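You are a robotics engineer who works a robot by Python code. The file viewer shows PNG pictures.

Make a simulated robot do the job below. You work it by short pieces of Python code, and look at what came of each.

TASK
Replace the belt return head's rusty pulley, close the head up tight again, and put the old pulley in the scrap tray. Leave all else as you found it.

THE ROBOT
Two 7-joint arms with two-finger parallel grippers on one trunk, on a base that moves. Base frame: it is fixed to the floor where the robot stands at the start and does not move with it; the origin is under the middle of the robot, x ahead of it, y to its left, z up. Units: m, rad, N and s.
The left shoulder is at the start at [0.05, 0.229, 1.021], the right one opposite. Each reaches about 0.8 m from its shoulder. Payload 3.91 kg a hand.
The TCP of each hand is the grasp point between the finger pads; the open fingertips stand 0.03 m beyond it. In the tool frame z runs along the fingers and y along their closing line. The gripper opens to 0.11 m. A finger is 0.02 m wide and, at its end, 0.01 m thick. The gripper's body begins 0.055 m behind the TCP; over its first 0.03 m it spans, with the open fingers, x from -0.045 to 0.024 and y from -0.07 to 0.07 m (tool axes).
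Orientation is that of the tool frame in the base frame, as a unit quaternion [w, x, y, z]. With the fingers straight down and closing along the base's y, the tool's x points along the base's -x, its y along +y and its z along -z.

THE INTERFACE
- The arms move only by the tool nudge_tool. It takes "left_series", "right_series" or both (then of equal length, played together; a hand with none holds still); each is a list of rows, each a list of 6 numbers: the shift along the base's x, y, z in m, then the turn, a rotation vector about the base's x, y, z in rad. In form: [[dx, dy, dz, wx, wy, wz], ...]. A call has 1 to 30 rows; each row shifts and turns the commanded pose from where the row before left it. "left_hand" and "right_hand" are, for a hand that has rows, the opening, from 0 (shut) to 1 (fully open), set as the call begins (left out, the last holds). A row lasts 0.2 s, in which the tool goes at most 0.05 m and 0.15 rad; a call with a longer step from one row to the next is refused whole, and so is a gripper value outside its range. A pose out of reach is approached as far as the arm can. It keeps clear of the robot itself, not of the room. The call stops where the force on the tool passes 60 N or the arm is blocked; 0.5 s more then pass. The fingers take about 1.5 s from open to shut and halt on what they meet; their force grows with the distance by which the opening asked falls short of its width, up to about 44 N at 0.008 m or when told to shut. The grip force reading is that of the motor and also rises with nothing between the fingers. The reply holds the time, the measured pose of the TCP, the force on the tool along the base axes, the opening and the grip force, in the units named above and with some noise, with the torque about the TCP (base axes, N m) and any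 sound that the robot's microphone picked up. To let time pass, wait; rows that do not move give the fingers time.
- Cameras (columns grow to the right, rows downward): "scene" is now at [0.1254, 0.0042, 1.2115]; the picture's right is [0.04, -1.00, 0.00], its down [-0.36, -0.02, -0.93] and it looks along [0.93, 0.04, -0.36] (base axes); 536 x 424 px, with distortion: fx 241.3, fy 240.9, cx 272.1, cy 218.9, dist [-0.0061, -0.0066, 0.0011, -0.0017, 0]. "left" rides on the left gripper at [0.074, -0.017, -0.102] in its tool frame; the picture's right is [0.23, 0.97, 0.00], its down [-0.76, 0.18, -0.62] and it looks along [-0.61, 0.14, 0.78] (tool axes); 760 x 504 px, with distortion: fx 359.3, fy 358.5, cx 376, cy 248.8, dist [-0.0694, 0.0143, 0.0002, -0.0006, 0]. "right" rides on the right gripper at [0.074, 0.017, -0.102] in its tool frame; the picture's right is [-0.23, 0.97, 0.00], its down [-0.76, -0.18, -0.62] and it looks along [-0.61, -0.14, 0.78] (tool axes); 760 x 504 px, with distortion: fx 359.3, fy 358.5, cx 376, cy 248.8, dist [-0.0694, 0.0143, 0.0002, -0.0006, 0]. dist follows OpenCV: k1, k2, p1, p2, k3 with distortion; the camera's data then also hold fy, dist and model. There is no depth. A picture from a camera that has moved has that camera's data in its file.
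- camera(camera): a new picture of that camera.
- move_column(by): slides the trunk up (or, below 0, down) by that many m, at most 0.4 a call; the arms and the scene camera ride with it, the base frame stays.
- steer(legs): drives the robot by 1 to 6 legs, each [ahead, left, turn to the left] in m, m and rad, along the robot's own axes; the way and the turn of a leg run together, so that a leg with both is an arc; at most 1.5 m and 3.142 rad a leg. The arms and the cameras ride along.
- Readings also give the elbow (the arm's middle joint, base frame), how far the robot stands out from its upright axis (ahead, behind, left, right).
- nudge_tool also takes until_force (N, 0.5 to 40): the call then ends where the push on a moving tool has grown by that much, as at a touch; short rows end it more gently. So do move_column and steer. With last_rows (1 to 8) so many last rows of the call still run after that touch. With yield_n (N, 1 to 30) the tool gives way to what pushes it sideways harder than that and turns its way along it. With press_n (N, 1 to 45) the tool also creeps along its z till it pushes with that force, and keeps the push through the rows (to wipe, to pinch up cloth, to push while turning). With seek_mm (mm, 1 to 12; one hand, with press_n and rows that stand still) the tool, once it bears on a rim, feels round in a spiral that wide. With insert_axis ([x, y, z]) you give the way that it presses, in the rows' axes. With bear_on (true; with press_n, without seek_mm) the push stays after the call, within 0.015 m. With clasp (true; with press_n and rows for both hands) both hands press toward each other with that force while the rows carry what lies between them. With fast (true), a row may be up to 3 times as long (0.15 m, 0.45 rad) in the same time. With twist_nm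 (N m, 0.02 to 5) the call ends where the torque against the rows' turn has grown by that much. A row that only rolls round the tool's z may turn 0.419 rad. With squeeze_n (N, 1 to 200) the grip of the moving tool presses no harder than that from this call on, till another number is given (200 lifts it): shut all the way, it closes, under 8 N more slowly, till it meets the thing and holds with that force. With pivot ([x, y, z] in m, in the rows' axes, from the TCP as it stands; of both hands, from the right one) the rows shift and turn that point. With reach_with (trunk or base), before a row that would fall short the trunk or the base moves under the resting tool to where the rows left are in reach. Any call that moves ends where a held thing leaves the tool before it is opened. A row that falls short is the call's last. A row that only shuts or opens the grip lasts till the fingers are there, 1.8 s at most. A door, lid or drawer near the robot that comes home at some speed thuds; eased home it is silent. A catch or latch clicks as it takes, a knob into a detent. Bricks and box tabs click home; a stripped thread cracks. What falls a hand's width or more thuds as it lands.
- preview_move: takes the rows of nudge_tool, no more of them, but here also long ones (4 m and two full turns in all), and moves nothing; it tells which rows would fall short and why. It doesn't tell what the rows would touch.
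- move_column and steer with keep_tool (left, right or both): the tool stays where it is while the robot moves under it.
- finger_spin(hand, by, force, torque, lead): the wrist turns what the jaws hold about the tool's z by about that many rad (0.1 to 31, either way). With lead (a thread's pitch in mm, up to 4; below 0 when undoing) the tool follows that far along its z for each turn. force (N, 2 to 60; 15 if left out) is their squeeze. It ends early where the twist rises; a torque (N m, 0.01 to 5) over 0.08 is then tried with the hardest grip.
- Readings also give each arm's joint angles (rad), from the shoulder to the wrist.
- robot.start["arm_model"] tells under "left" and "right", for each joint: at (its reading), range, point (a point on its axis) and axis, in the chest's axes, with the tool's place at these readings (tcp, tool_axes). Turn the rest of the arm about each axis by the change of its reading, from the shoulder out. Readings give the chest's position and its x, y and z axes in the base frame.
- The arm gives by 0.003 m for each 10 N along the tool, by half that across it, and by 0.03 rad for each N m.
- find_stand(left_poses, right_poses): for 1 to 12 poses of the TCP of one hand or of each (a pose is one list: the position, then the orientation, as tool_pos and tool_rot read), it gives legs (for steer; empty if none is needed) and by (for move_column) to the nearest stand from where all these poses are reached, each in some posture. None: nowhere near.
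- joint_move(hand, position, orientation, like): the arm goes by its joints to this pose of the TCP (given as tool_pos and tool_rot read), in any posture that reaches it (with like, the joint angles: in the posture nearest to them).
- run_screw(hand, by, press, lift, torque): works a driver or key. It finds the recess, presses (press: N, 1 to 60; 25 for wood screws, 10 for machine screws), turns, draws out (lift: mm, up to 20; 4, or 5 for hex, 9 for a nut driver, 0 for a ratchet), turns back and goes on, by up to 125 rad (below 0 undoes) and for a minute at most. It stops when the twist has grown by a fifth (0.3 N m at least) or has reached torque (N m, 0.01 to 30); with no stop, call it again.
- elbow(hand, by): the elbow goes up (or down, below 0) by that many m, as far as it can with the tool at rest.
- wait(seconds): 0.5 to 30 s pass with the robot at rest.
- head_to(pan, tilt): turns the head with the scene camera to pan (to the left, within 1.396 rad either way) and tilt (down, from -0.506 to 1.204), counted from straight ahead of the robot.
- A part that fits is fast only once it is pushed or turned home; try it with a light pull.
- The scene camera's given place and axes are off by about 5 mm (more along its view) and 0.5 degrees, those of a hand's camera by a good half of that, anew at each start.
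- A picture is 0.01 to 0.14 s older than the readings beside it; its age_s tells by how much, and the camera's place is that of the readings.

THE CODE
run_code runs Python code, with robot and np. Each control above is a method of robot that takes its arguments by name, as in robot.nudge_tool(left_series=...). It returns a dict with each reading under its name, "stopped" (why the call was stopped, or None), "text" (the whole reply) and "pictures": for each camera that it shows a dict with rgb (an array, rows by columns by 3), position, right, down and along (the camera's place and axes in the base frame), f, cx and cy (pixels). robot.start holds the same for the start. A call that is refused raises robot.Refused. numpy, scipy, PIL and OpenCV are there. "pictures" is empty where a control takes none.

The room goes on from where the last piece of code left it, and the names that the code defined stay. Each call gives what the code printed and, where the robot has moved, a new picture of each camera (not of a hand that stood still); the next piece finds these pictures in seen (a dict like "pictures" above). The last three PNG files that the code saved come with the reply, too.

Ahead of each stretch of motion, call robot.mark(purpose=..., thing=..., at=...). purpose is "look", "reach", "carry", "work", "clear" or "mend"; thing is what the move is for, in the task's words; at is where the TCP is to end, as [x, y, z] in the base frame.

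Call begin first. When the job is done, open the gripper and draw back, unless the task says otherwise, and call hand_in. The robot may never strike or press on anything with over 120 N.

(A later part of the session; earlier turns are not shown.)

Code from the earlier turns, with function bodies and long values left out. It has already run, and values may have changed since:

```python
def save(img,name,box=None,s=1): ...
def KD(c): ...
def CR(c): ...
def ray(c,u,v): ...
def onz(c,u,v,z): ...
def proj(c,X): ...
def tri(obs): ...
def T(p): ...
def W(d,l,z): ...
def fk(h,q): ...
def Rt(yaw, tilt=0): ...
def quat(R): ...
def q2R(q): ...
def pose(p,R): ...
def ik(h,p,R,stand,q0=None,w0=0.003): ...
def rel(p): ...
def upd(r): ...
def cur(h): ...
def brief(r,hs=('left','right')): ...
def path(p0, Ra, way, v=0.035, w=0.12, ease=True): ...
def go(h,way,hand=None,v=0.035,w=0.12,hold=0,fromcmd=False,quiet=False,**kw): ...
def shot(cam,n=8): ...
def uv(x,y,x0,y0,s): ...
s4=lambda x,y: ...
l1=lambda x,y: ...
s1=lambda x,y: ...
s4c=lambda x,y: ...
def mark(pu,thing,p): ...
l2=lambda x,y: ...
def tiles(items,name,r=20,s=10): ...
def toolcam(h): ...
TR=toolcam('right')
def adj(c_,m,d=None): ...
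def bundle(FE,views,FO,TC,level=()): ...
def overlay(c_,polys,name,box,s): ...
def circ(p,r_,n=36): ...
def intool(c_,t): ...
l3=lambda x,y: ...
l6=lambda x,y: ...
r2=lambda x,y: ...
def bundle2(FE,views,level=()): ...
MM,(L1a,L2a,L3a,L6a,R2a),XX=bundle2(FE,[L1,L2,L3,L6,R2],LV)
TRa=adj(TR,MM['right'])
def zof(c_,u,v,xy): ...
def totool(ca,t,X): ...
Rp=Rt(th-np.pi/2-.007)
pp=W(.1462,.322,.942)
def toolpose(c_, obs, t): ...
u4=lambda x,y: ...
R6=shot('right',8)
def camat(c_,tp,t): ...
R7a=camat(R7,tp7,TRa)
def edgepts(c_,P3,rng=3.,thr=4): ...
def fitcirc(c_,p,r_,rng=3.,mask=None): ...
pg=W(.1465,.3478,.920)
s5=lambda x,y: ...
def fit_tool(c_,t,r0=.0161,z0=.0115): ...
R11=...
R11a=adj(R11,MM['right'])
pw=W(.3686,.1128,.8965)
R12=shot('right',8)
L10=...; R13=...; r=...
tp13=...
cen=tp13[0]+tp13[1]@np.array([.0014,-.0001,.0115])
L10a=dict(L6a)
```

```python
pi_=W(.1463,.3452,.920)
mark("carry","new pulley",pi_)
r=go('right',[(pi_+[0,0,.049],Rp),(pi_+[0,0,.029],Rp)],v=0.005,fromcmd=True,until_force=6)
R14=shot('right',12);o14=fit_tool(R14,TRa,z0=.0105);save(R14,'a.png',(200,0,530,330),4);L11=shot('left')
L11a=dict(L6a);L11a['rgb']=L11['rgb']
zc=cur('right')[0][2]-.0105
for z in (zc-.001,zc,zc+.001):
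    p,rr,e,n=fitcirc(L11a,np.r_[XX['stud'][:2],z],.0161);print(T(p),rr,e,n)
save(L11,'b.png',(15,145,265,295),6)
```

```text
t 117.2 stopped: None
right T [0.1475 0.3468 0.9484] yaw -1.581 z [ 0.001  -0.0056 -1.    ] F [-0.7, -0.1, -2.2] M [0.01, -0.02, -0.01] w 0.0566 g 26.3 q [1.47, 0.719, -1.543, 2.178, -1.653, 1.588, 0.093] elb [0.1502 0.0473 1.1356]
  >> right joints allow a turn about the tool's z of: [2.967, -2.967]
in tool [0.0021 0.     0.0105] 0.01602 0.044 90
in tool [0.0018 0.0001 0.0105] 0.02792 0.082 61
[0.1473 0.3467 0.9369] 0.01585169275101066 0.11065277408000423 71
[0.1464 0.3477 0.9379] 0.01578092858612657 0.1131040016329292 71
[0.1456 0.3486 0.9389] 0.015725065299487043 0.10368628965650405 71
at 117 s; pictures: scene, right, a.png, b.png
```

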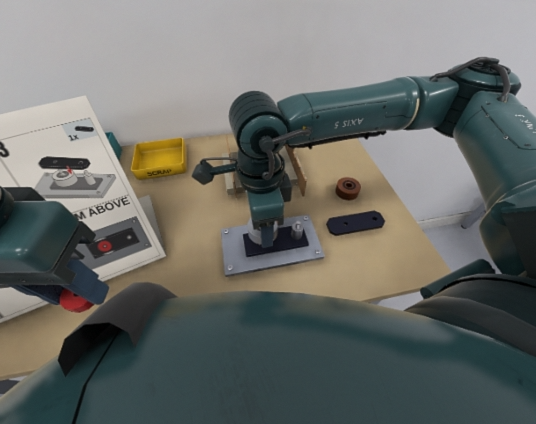

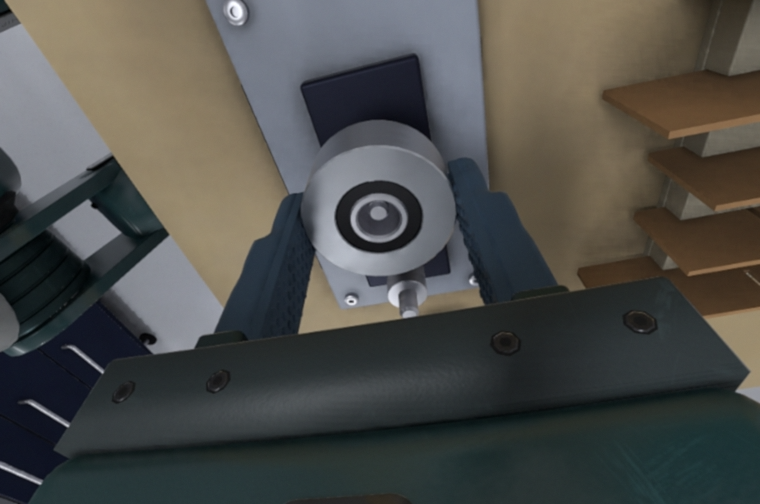

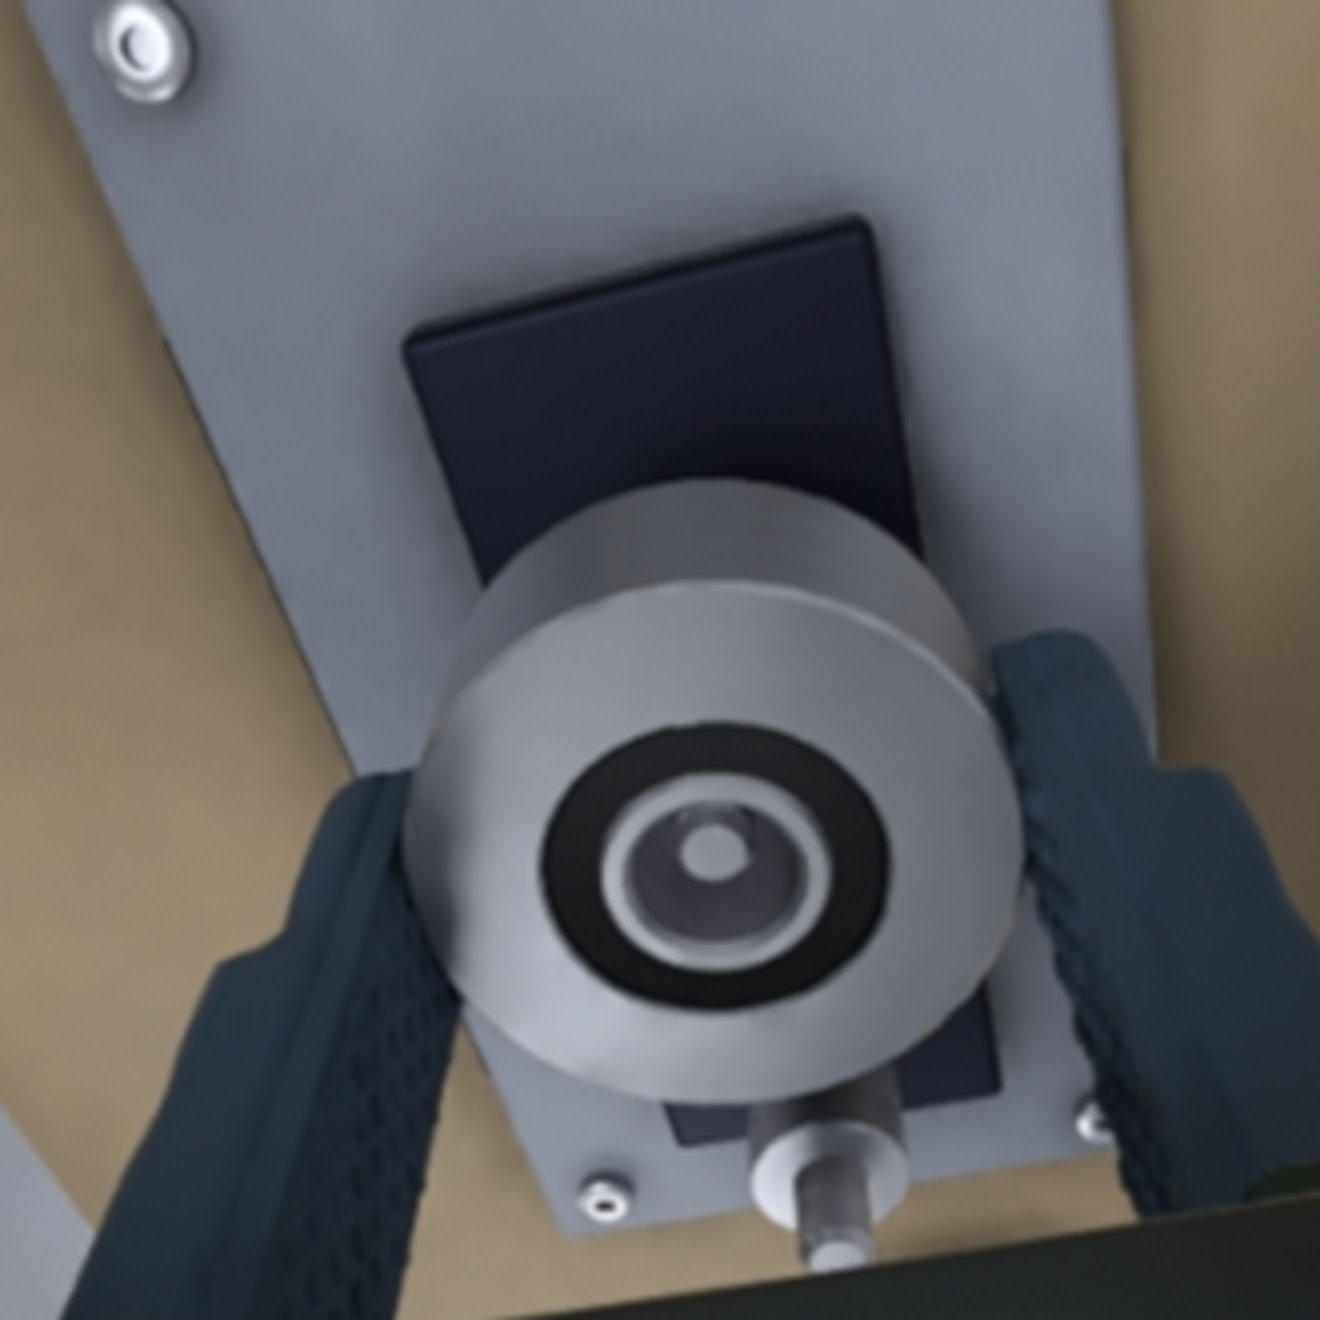

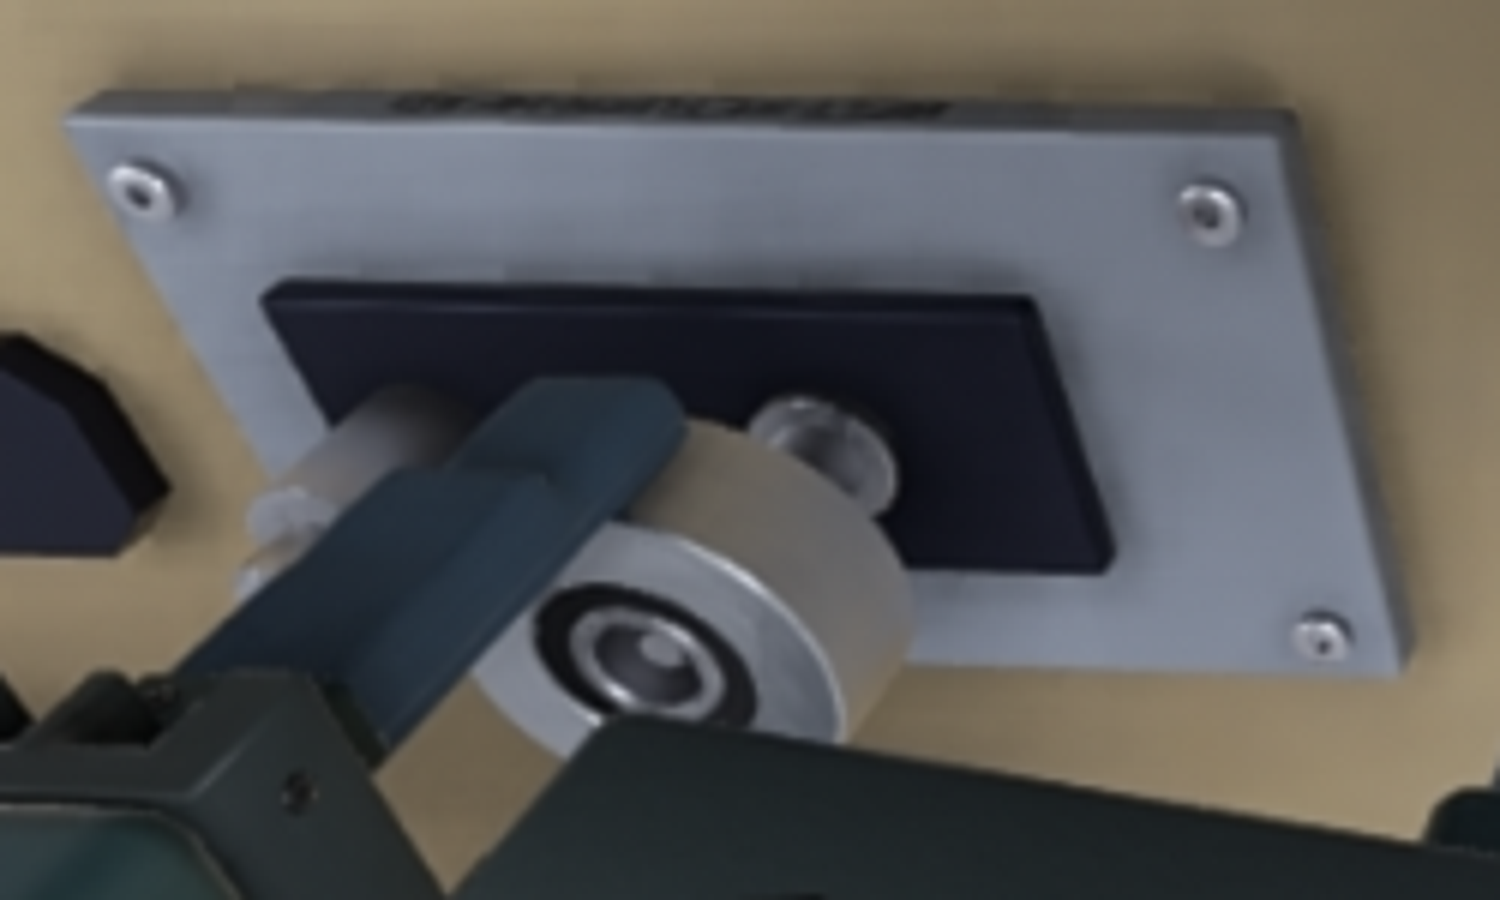

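```python
st=onz(TRa,*uv(715,853,200,0,4),cur('right')[0][2]-XX['stud'][2]);print('stud in tool',st)
d=Rp@np.array([st[0]-.0021,st[1],0]);print(d)
if np.linalg.norm(d)>.0005: pi_=pi_+.6*d
mark("work","new pulley",pi_)
r=go('right',[(pi_+[0,0,.027],Rp),(pi_+[0,0,-.005],Rp)],v=0.003,fromcmd=True,until_force=8)
R15=shot('right',12);fit_tool(R15,TRa,z0=.0105);save(R15,'a.png',(200,0,530,330),3);L12=shot('left')
L12a=dict(L6a);L12a['rgb']=L12['rgb']
p,rr,e,n=fitcirc(L12a,np.r_[XX['stud'][:2],.908],.0161);print(T(p),rr,e,n)
save(L12,'b.png',(15,145,265,295),6)
```

```text
stud in tool [ 0.0012 -0.0002  0.0162]
[ 0.0001 -0.0009  0.    ]
t 120.5 stopped: stopped in row 13 (right hand): the force on the tool changed by as much as was asked; the commanded pose now lies on the row's line, as far along as the tool got
right T [0.1461 0.3468 0.9193] yaw -1.580 z [ 0.0011  0.0016 -1.    ] F [0.2, -0.1, 1.5] M [0.01, -0.01, 0.02] w 0.0566 g 26.0 q [1.412, 0.721, -1.583, 2.169, -1.735, 1.545, 0.086] elb [0.1498 0.0448 1.1181]
  >> right joints allow a turn about the tool's z of: [2.967, -2.967]
  >> stopped in row 13 (right hand): the force on the tool changed by as much as was asked; the commanded pose now lies on the row's line, as far along as the tool got
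in tool [0.002  0.0001 0.0105] 0.01602 0.08 82
in tool [0.0017 0.0001 0.0105] 0.02794 0.058 68
[0.1472 0.3464 0.908 ] 0.01591540291235528 0.11166001277769858 87
at 120 s; pictures: scene, right, a.png, b.png
```

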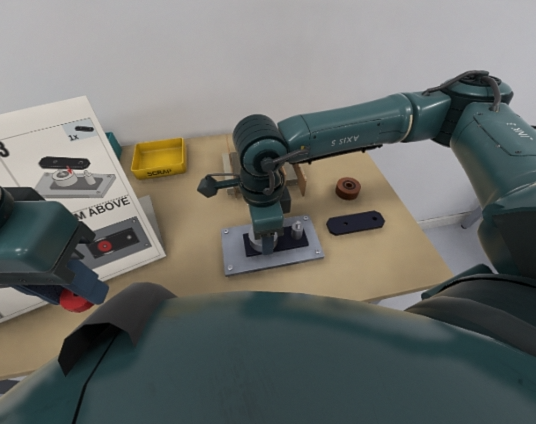

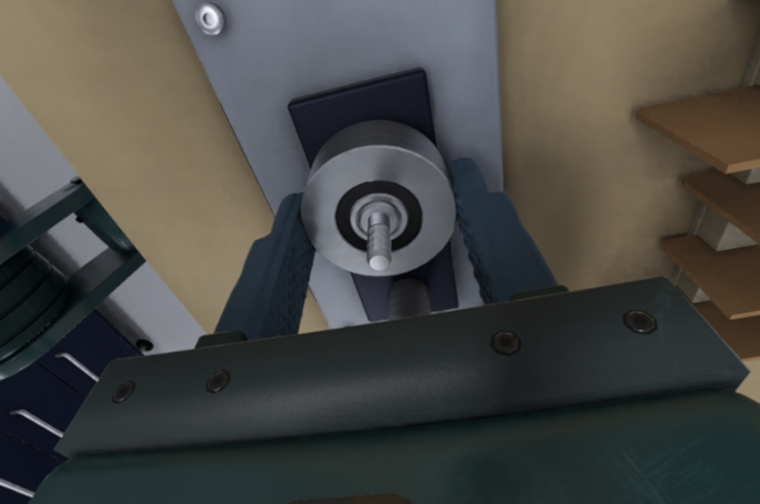

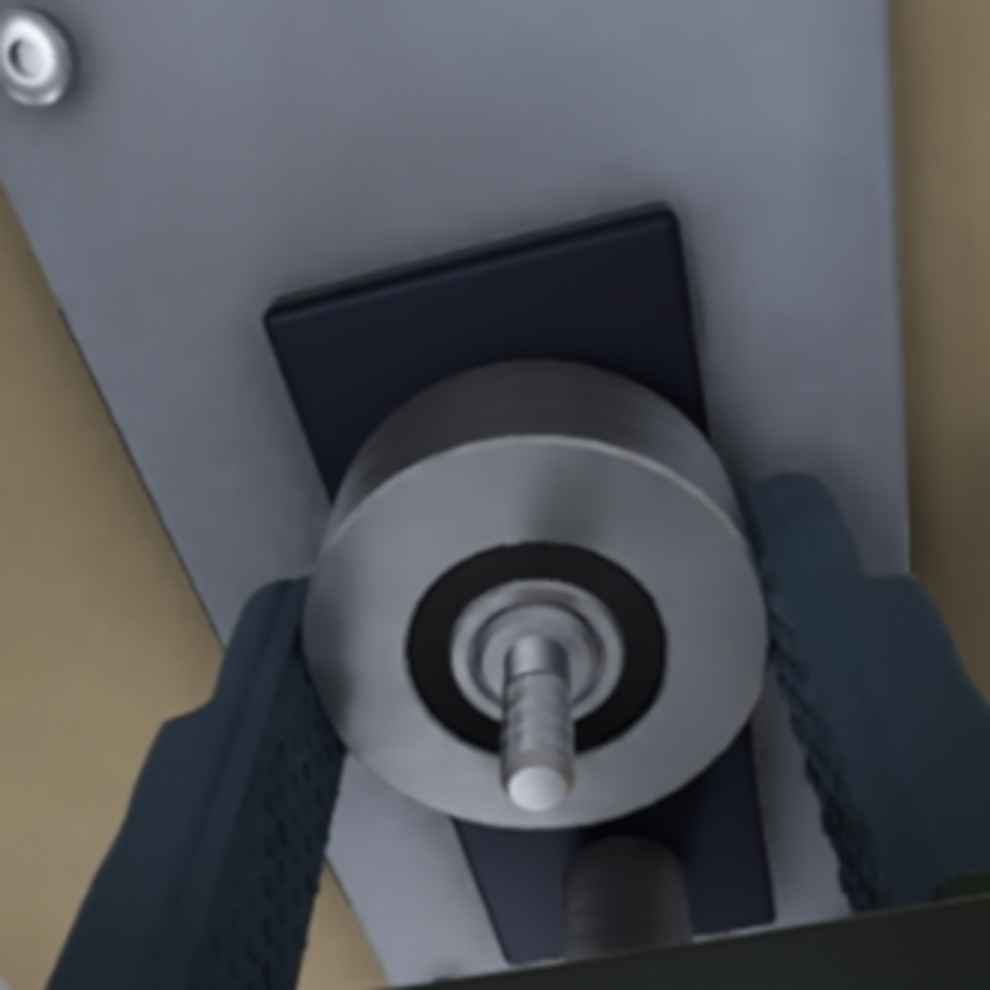

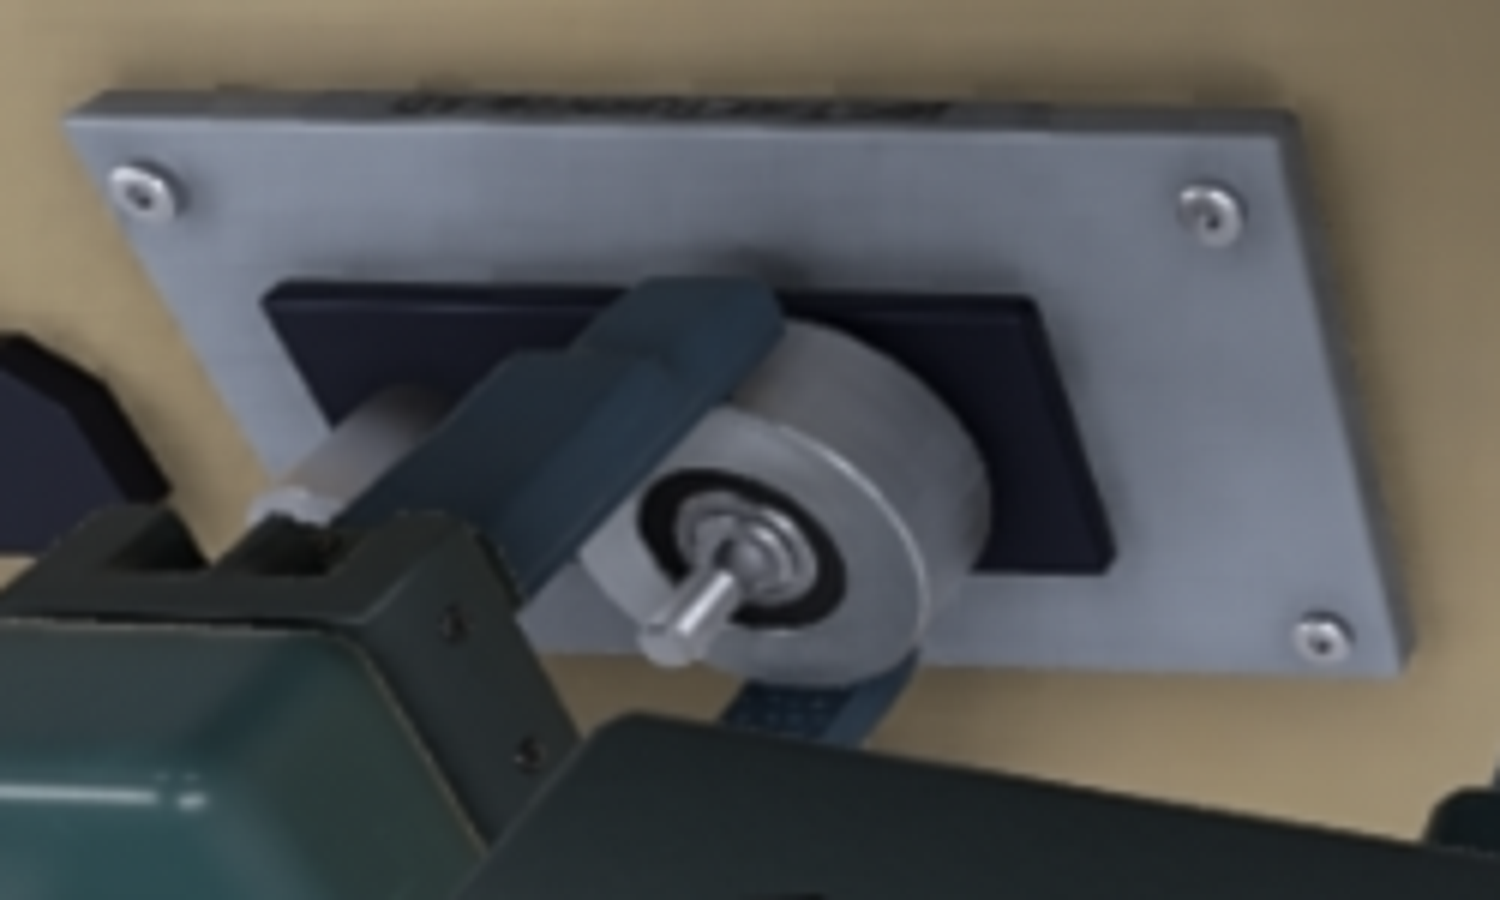

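```python
mark("clear","new pulley",pi_+[0,0,.03])
r=upd(robot.nudge_tool(right_series=[[0.]*6],right_hand=0.64))
pk2=W(.16,.135,.8922)
mark("reach","top plate of the belt return head",pk2)
r=go('right',[(pi_+[0,0,.028],Rp),(W(.149,.31,.965),Rp),(W(.158,.17,.955),Rp),(pk2+[0,0,.03],Rp),(pk2,Rp)],v=0.03)
R16=shot('right',10);L13=shot('left');save(L13,'b.png',(15,145,265,295),5)
a_=R16['rgb'].copy();a_[...,0]=R6['rgb'][...,0]
save(R16,'a.png',(230,0,530,330),4)
```

```text
t 123.7 stopped: None
right T [0.16   0.1337 0.8939] yaw -1.580 z [ 0.0011  0.0016 -1.    ] F [-0.3, 0.4, 0.7] M [-0.01, 0.0, 0.03] w 0.0704 g 0.1 q [1.279, 1.45, -1.557, 2.248, -1.773, 1.381, -0.55] elb [-0.0109 -0.1036  1.1447]
  >> right joints allow a turn about the tool's z of: [3.491, -2.443]
at 124 s; pictures: scene, right, b.png, a.png
```

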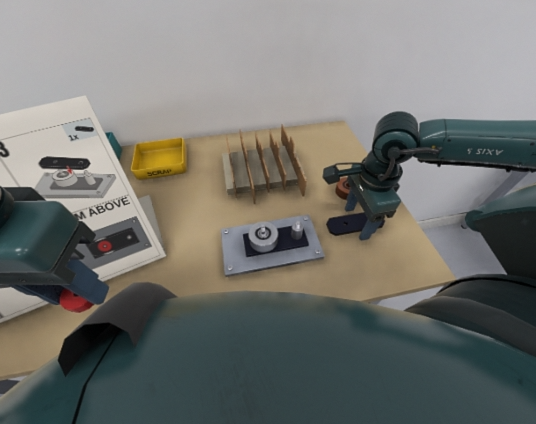

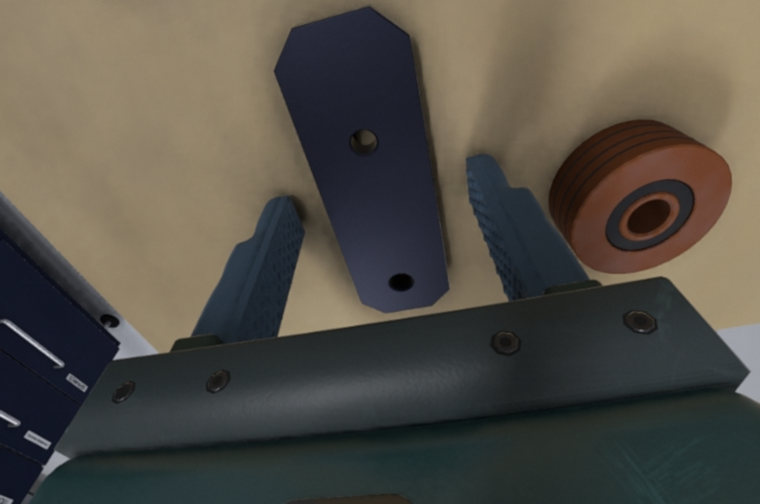

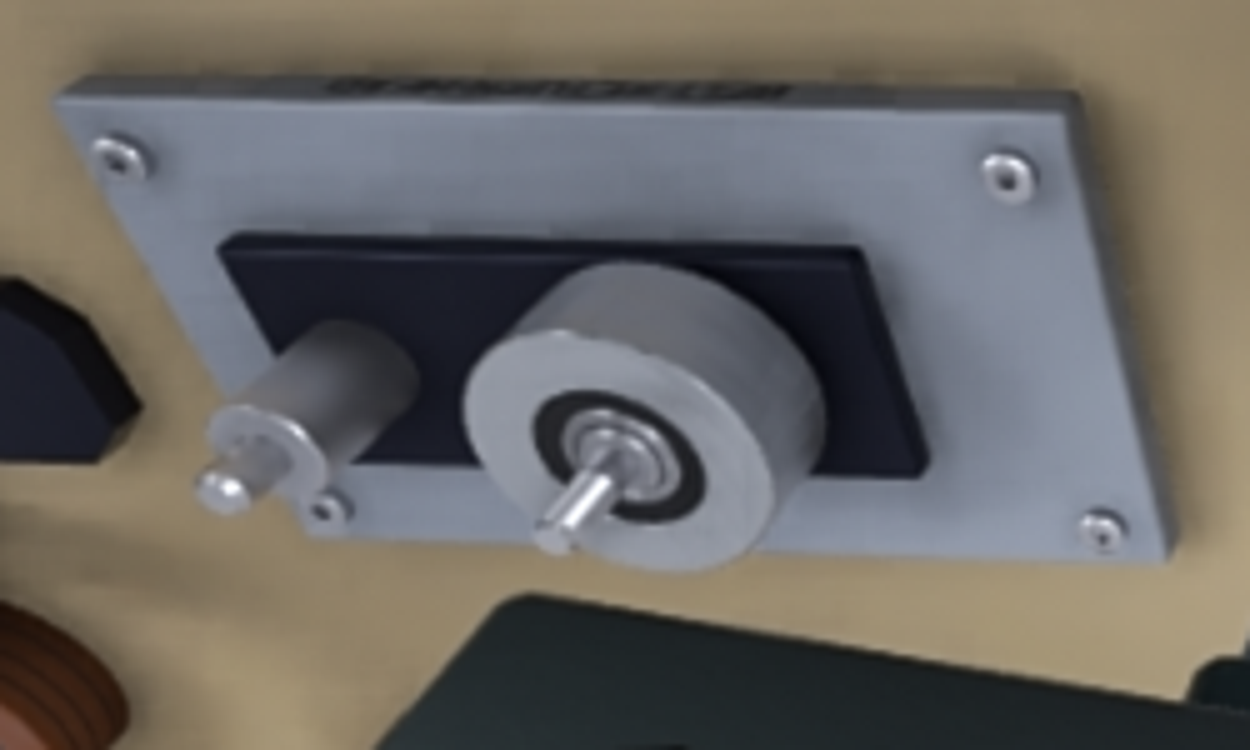

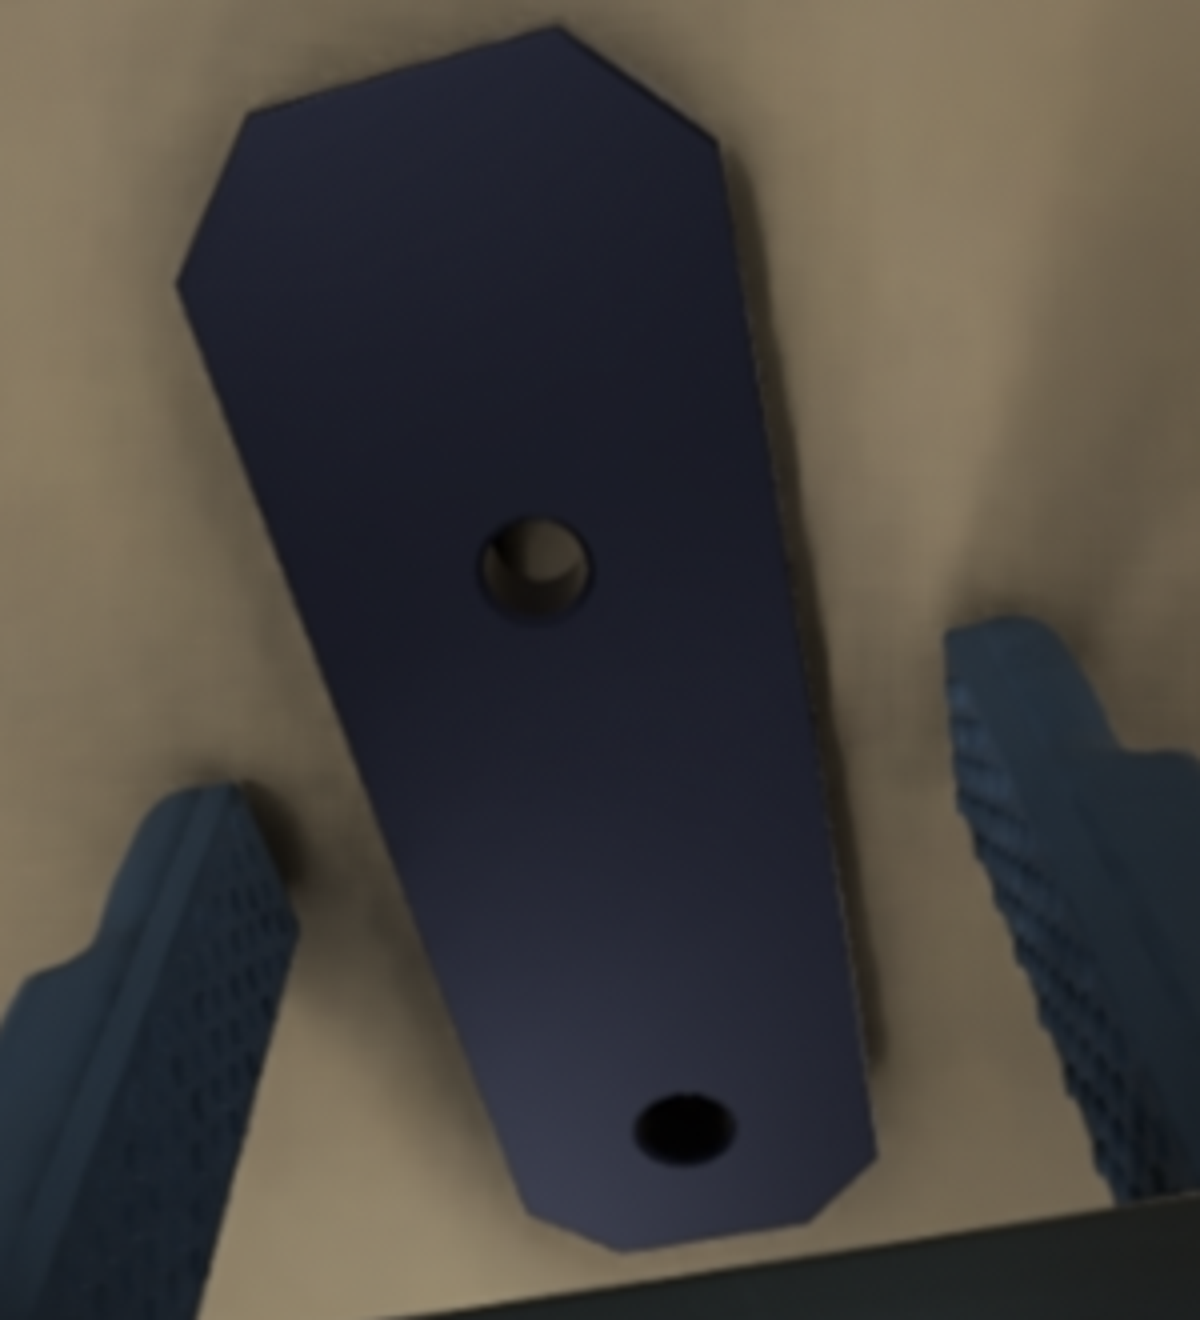

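```python
r=upd(robot.nudge_tool(right_series=[[0.]*6],right_hand=0,squeeze_n=30));brief(r,('right',))
if abs(r['right_grip_width']-.0436)<.002:
    pa=pp+[0,0,.026]
    mark("carry","top plate of the belt return head",pa)
    r=go('right',[(pk2+[0,0,.04],Rp),(W(.155,.185,.975),Rp),(W(.147,.295,.987),Rp),(pp+[0,0,.04],Rp),(pa,Rp)],v=0.028,fromcmd=True)
    R17=shot('right',12);save(R17,'a.png',(230,0,530,330),4);L14=shot('left');save(L14,'b.png',(15,145,265,295),6)
```

```text
t 125.3 stopped: None
right T [0.16   0.1337 0.8937] yaw -1.580 z [ 0.0011  0.0016 -1.    ] F [0.5, 0.0, 0.4] M [0.04, -0.05, -0.03] w 0.0437 g 26.0 q [1.278, 1.45, -1.557, 2.25, -1.777, 1.379, -0.55] elb [-0.0109 -0.1036  1.1447]
  >> right joints allow a turn about the tool's z of: [3.491, -2.443]
t 128.0 stopped: None
right T [0.1471 0.3216 0.9682] yaw -1.580 z [ 0.0011  0.0016 -1.    ] F [-0.1, 0.8, -1.2] M [0.01, -0.01, 0.02] w 0.0437 g 26.4 q [1.501, 0.81, -1.504, 2.229, -1.6, 1.614, 0.049] elb [0.1387 0.0189 1.1451]
  >> right joints allow a turn about the tool's z of: [2.967, -2.967]
at 128 s; pictures: scene, right, a.png, b.png
```

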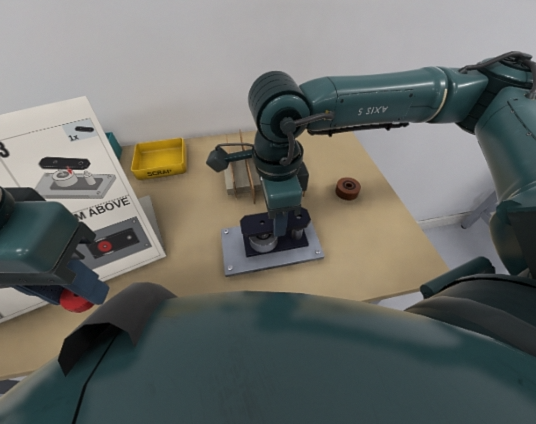

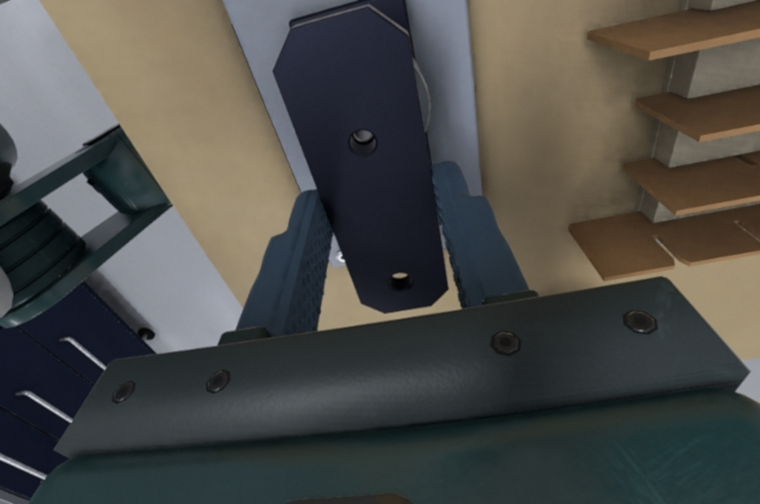

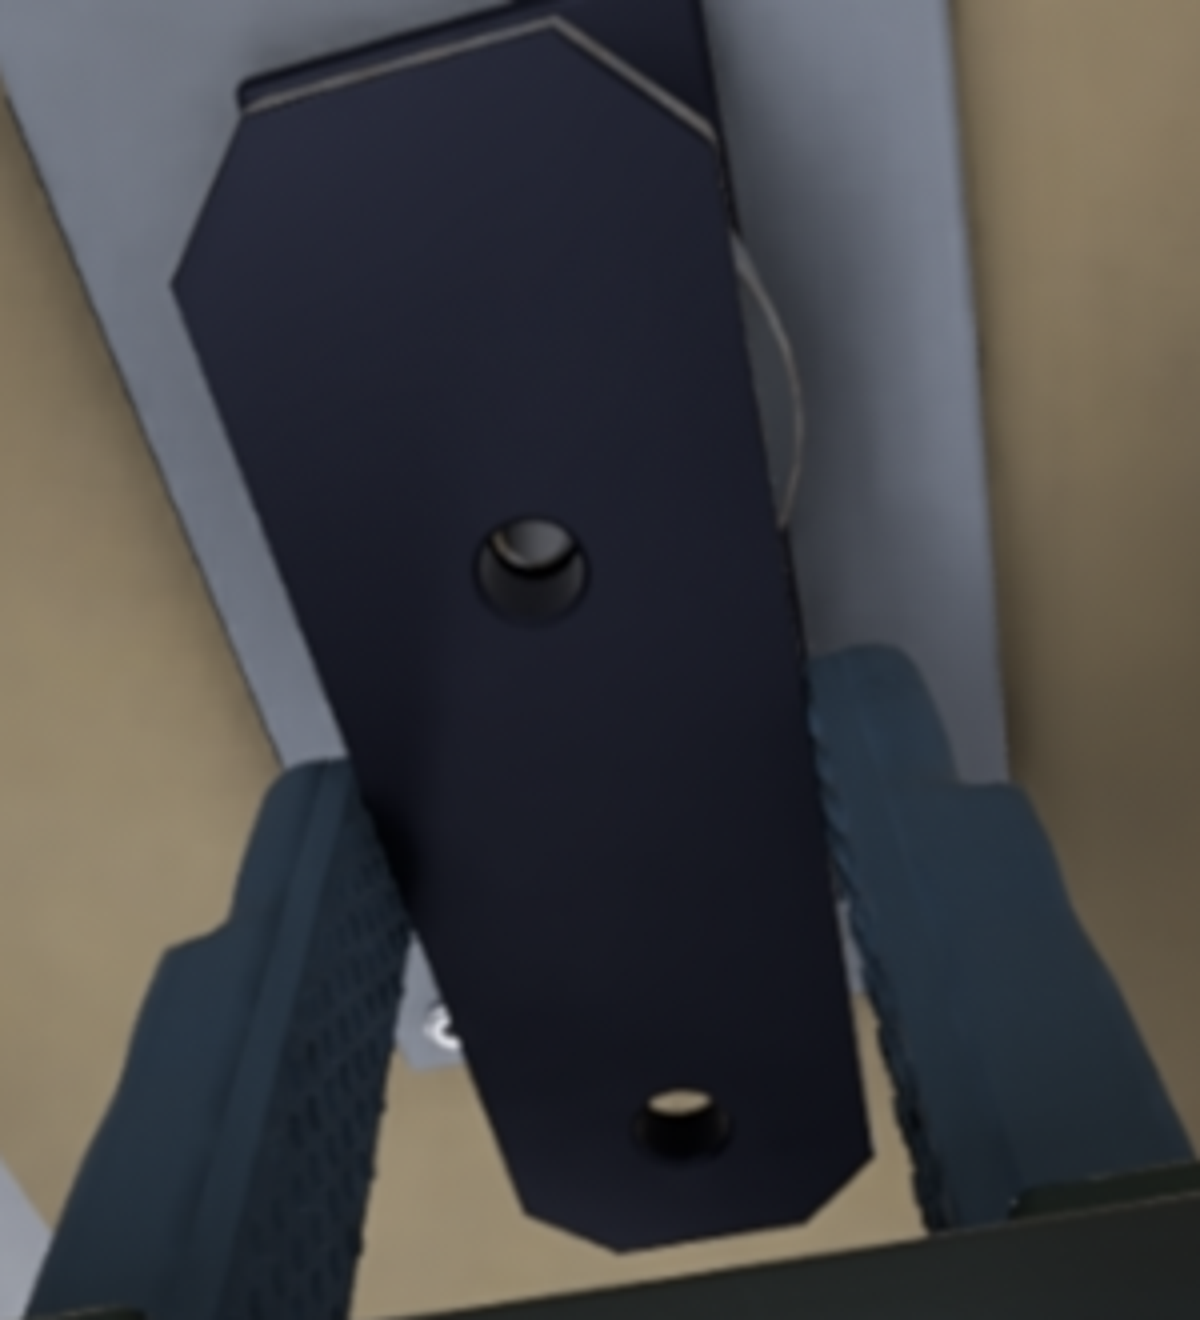

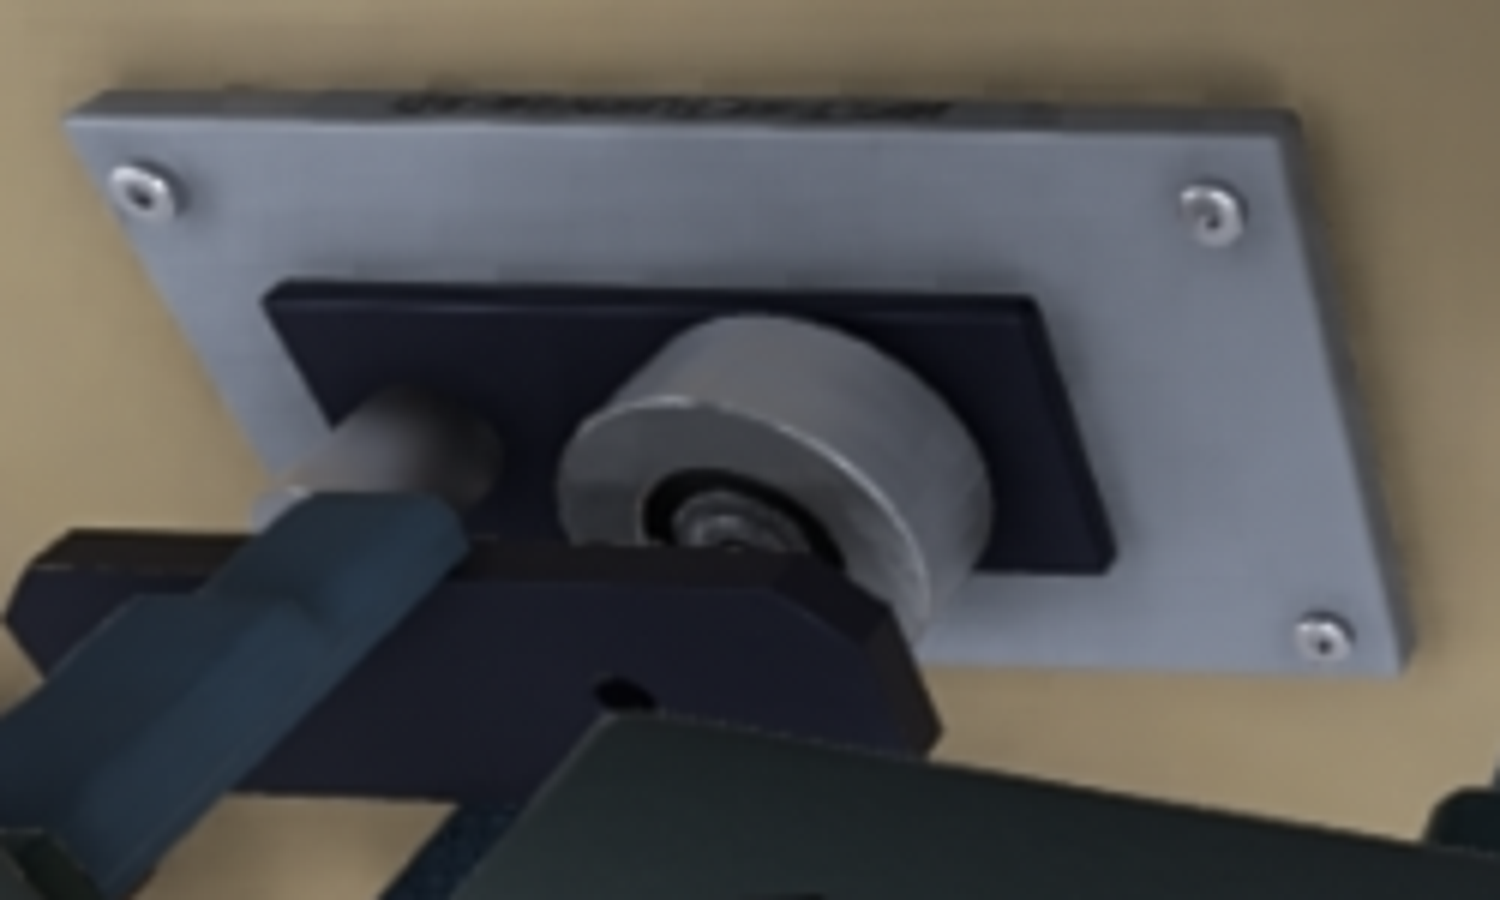

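```python
tp17=toolpose(R17,[(XX[k],u4(*v)) for k,v in dict(stud=(537,533),scrFR=(449,1030),cFR=(411,1068),bk1=(235,85)).items()],TRa)
h1=tp17[0]+tp17[1]@onz(TRa,*u4(532,572),.0232);h2=tp17[0]+tp17[1]@onz(TRa,*u4(682,1128),.0232)
print(T(h1),T(XX['stud']),T(h2),T(XX['pin']))
d=(XX['stud']-h1)*[1,1,0];print(d)
pq=pp+.7*d
if np.linalg.norm(d)<.0015:
    mark("work","top plate of the belt return head",pq)
    r=go('right',[(pq+[0,0,.023],Rp),(pq+[0,0,-.004],Rp)],v=0.0025,fromcmd=True,until_force=7)
    R18=shot('right',12);save(R18,'a.png',(230,0,530,330),4);L15=shot('left');save(L15,'b.png',(15,145,265,295),6)
```

```text
tool [0.1465 0.3215 0.9674] yaw -1.5750 [ 0.0034 -0.0044 -1.    ] cost 4.3
[0.1467 0.3482 0.944 ] [0.1464 0.3475 0.9322] [0.1465 0.2785 0.9444] [0.1461 0.2778 0.9233]
[ 0.     -0.0007 -0.    ]
t 131.3 stopped: stopped in row 14 (right hand): the force on the tool changed by as much as was asked; the commanded pose now lies on the row's line, as far along as the tool got
right T [0.147  0.3207 0.9427] yaw -1.580 z [ 0.0011  0.0016 -1.    ] F [-0.2, 0.3, 0.4] M [-0.04, -0.07, -0.01] w 0.0437 g 26.6 q [1.45, 0.813, -1.541, 2.227, -1.672, 1.578, 0.045] elb [0.1383 0.02   1.1347]
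  >> right joints allow a turn about the tool's z of: [2.967, -2.967]
  >> stopped in row 14 (right hand): the force on the tool changed by as much as was asked; the commanded pose now lies on the row's line, as far along as the tool got
at 131 s; pictures: scene, right, a.png, b.png
```

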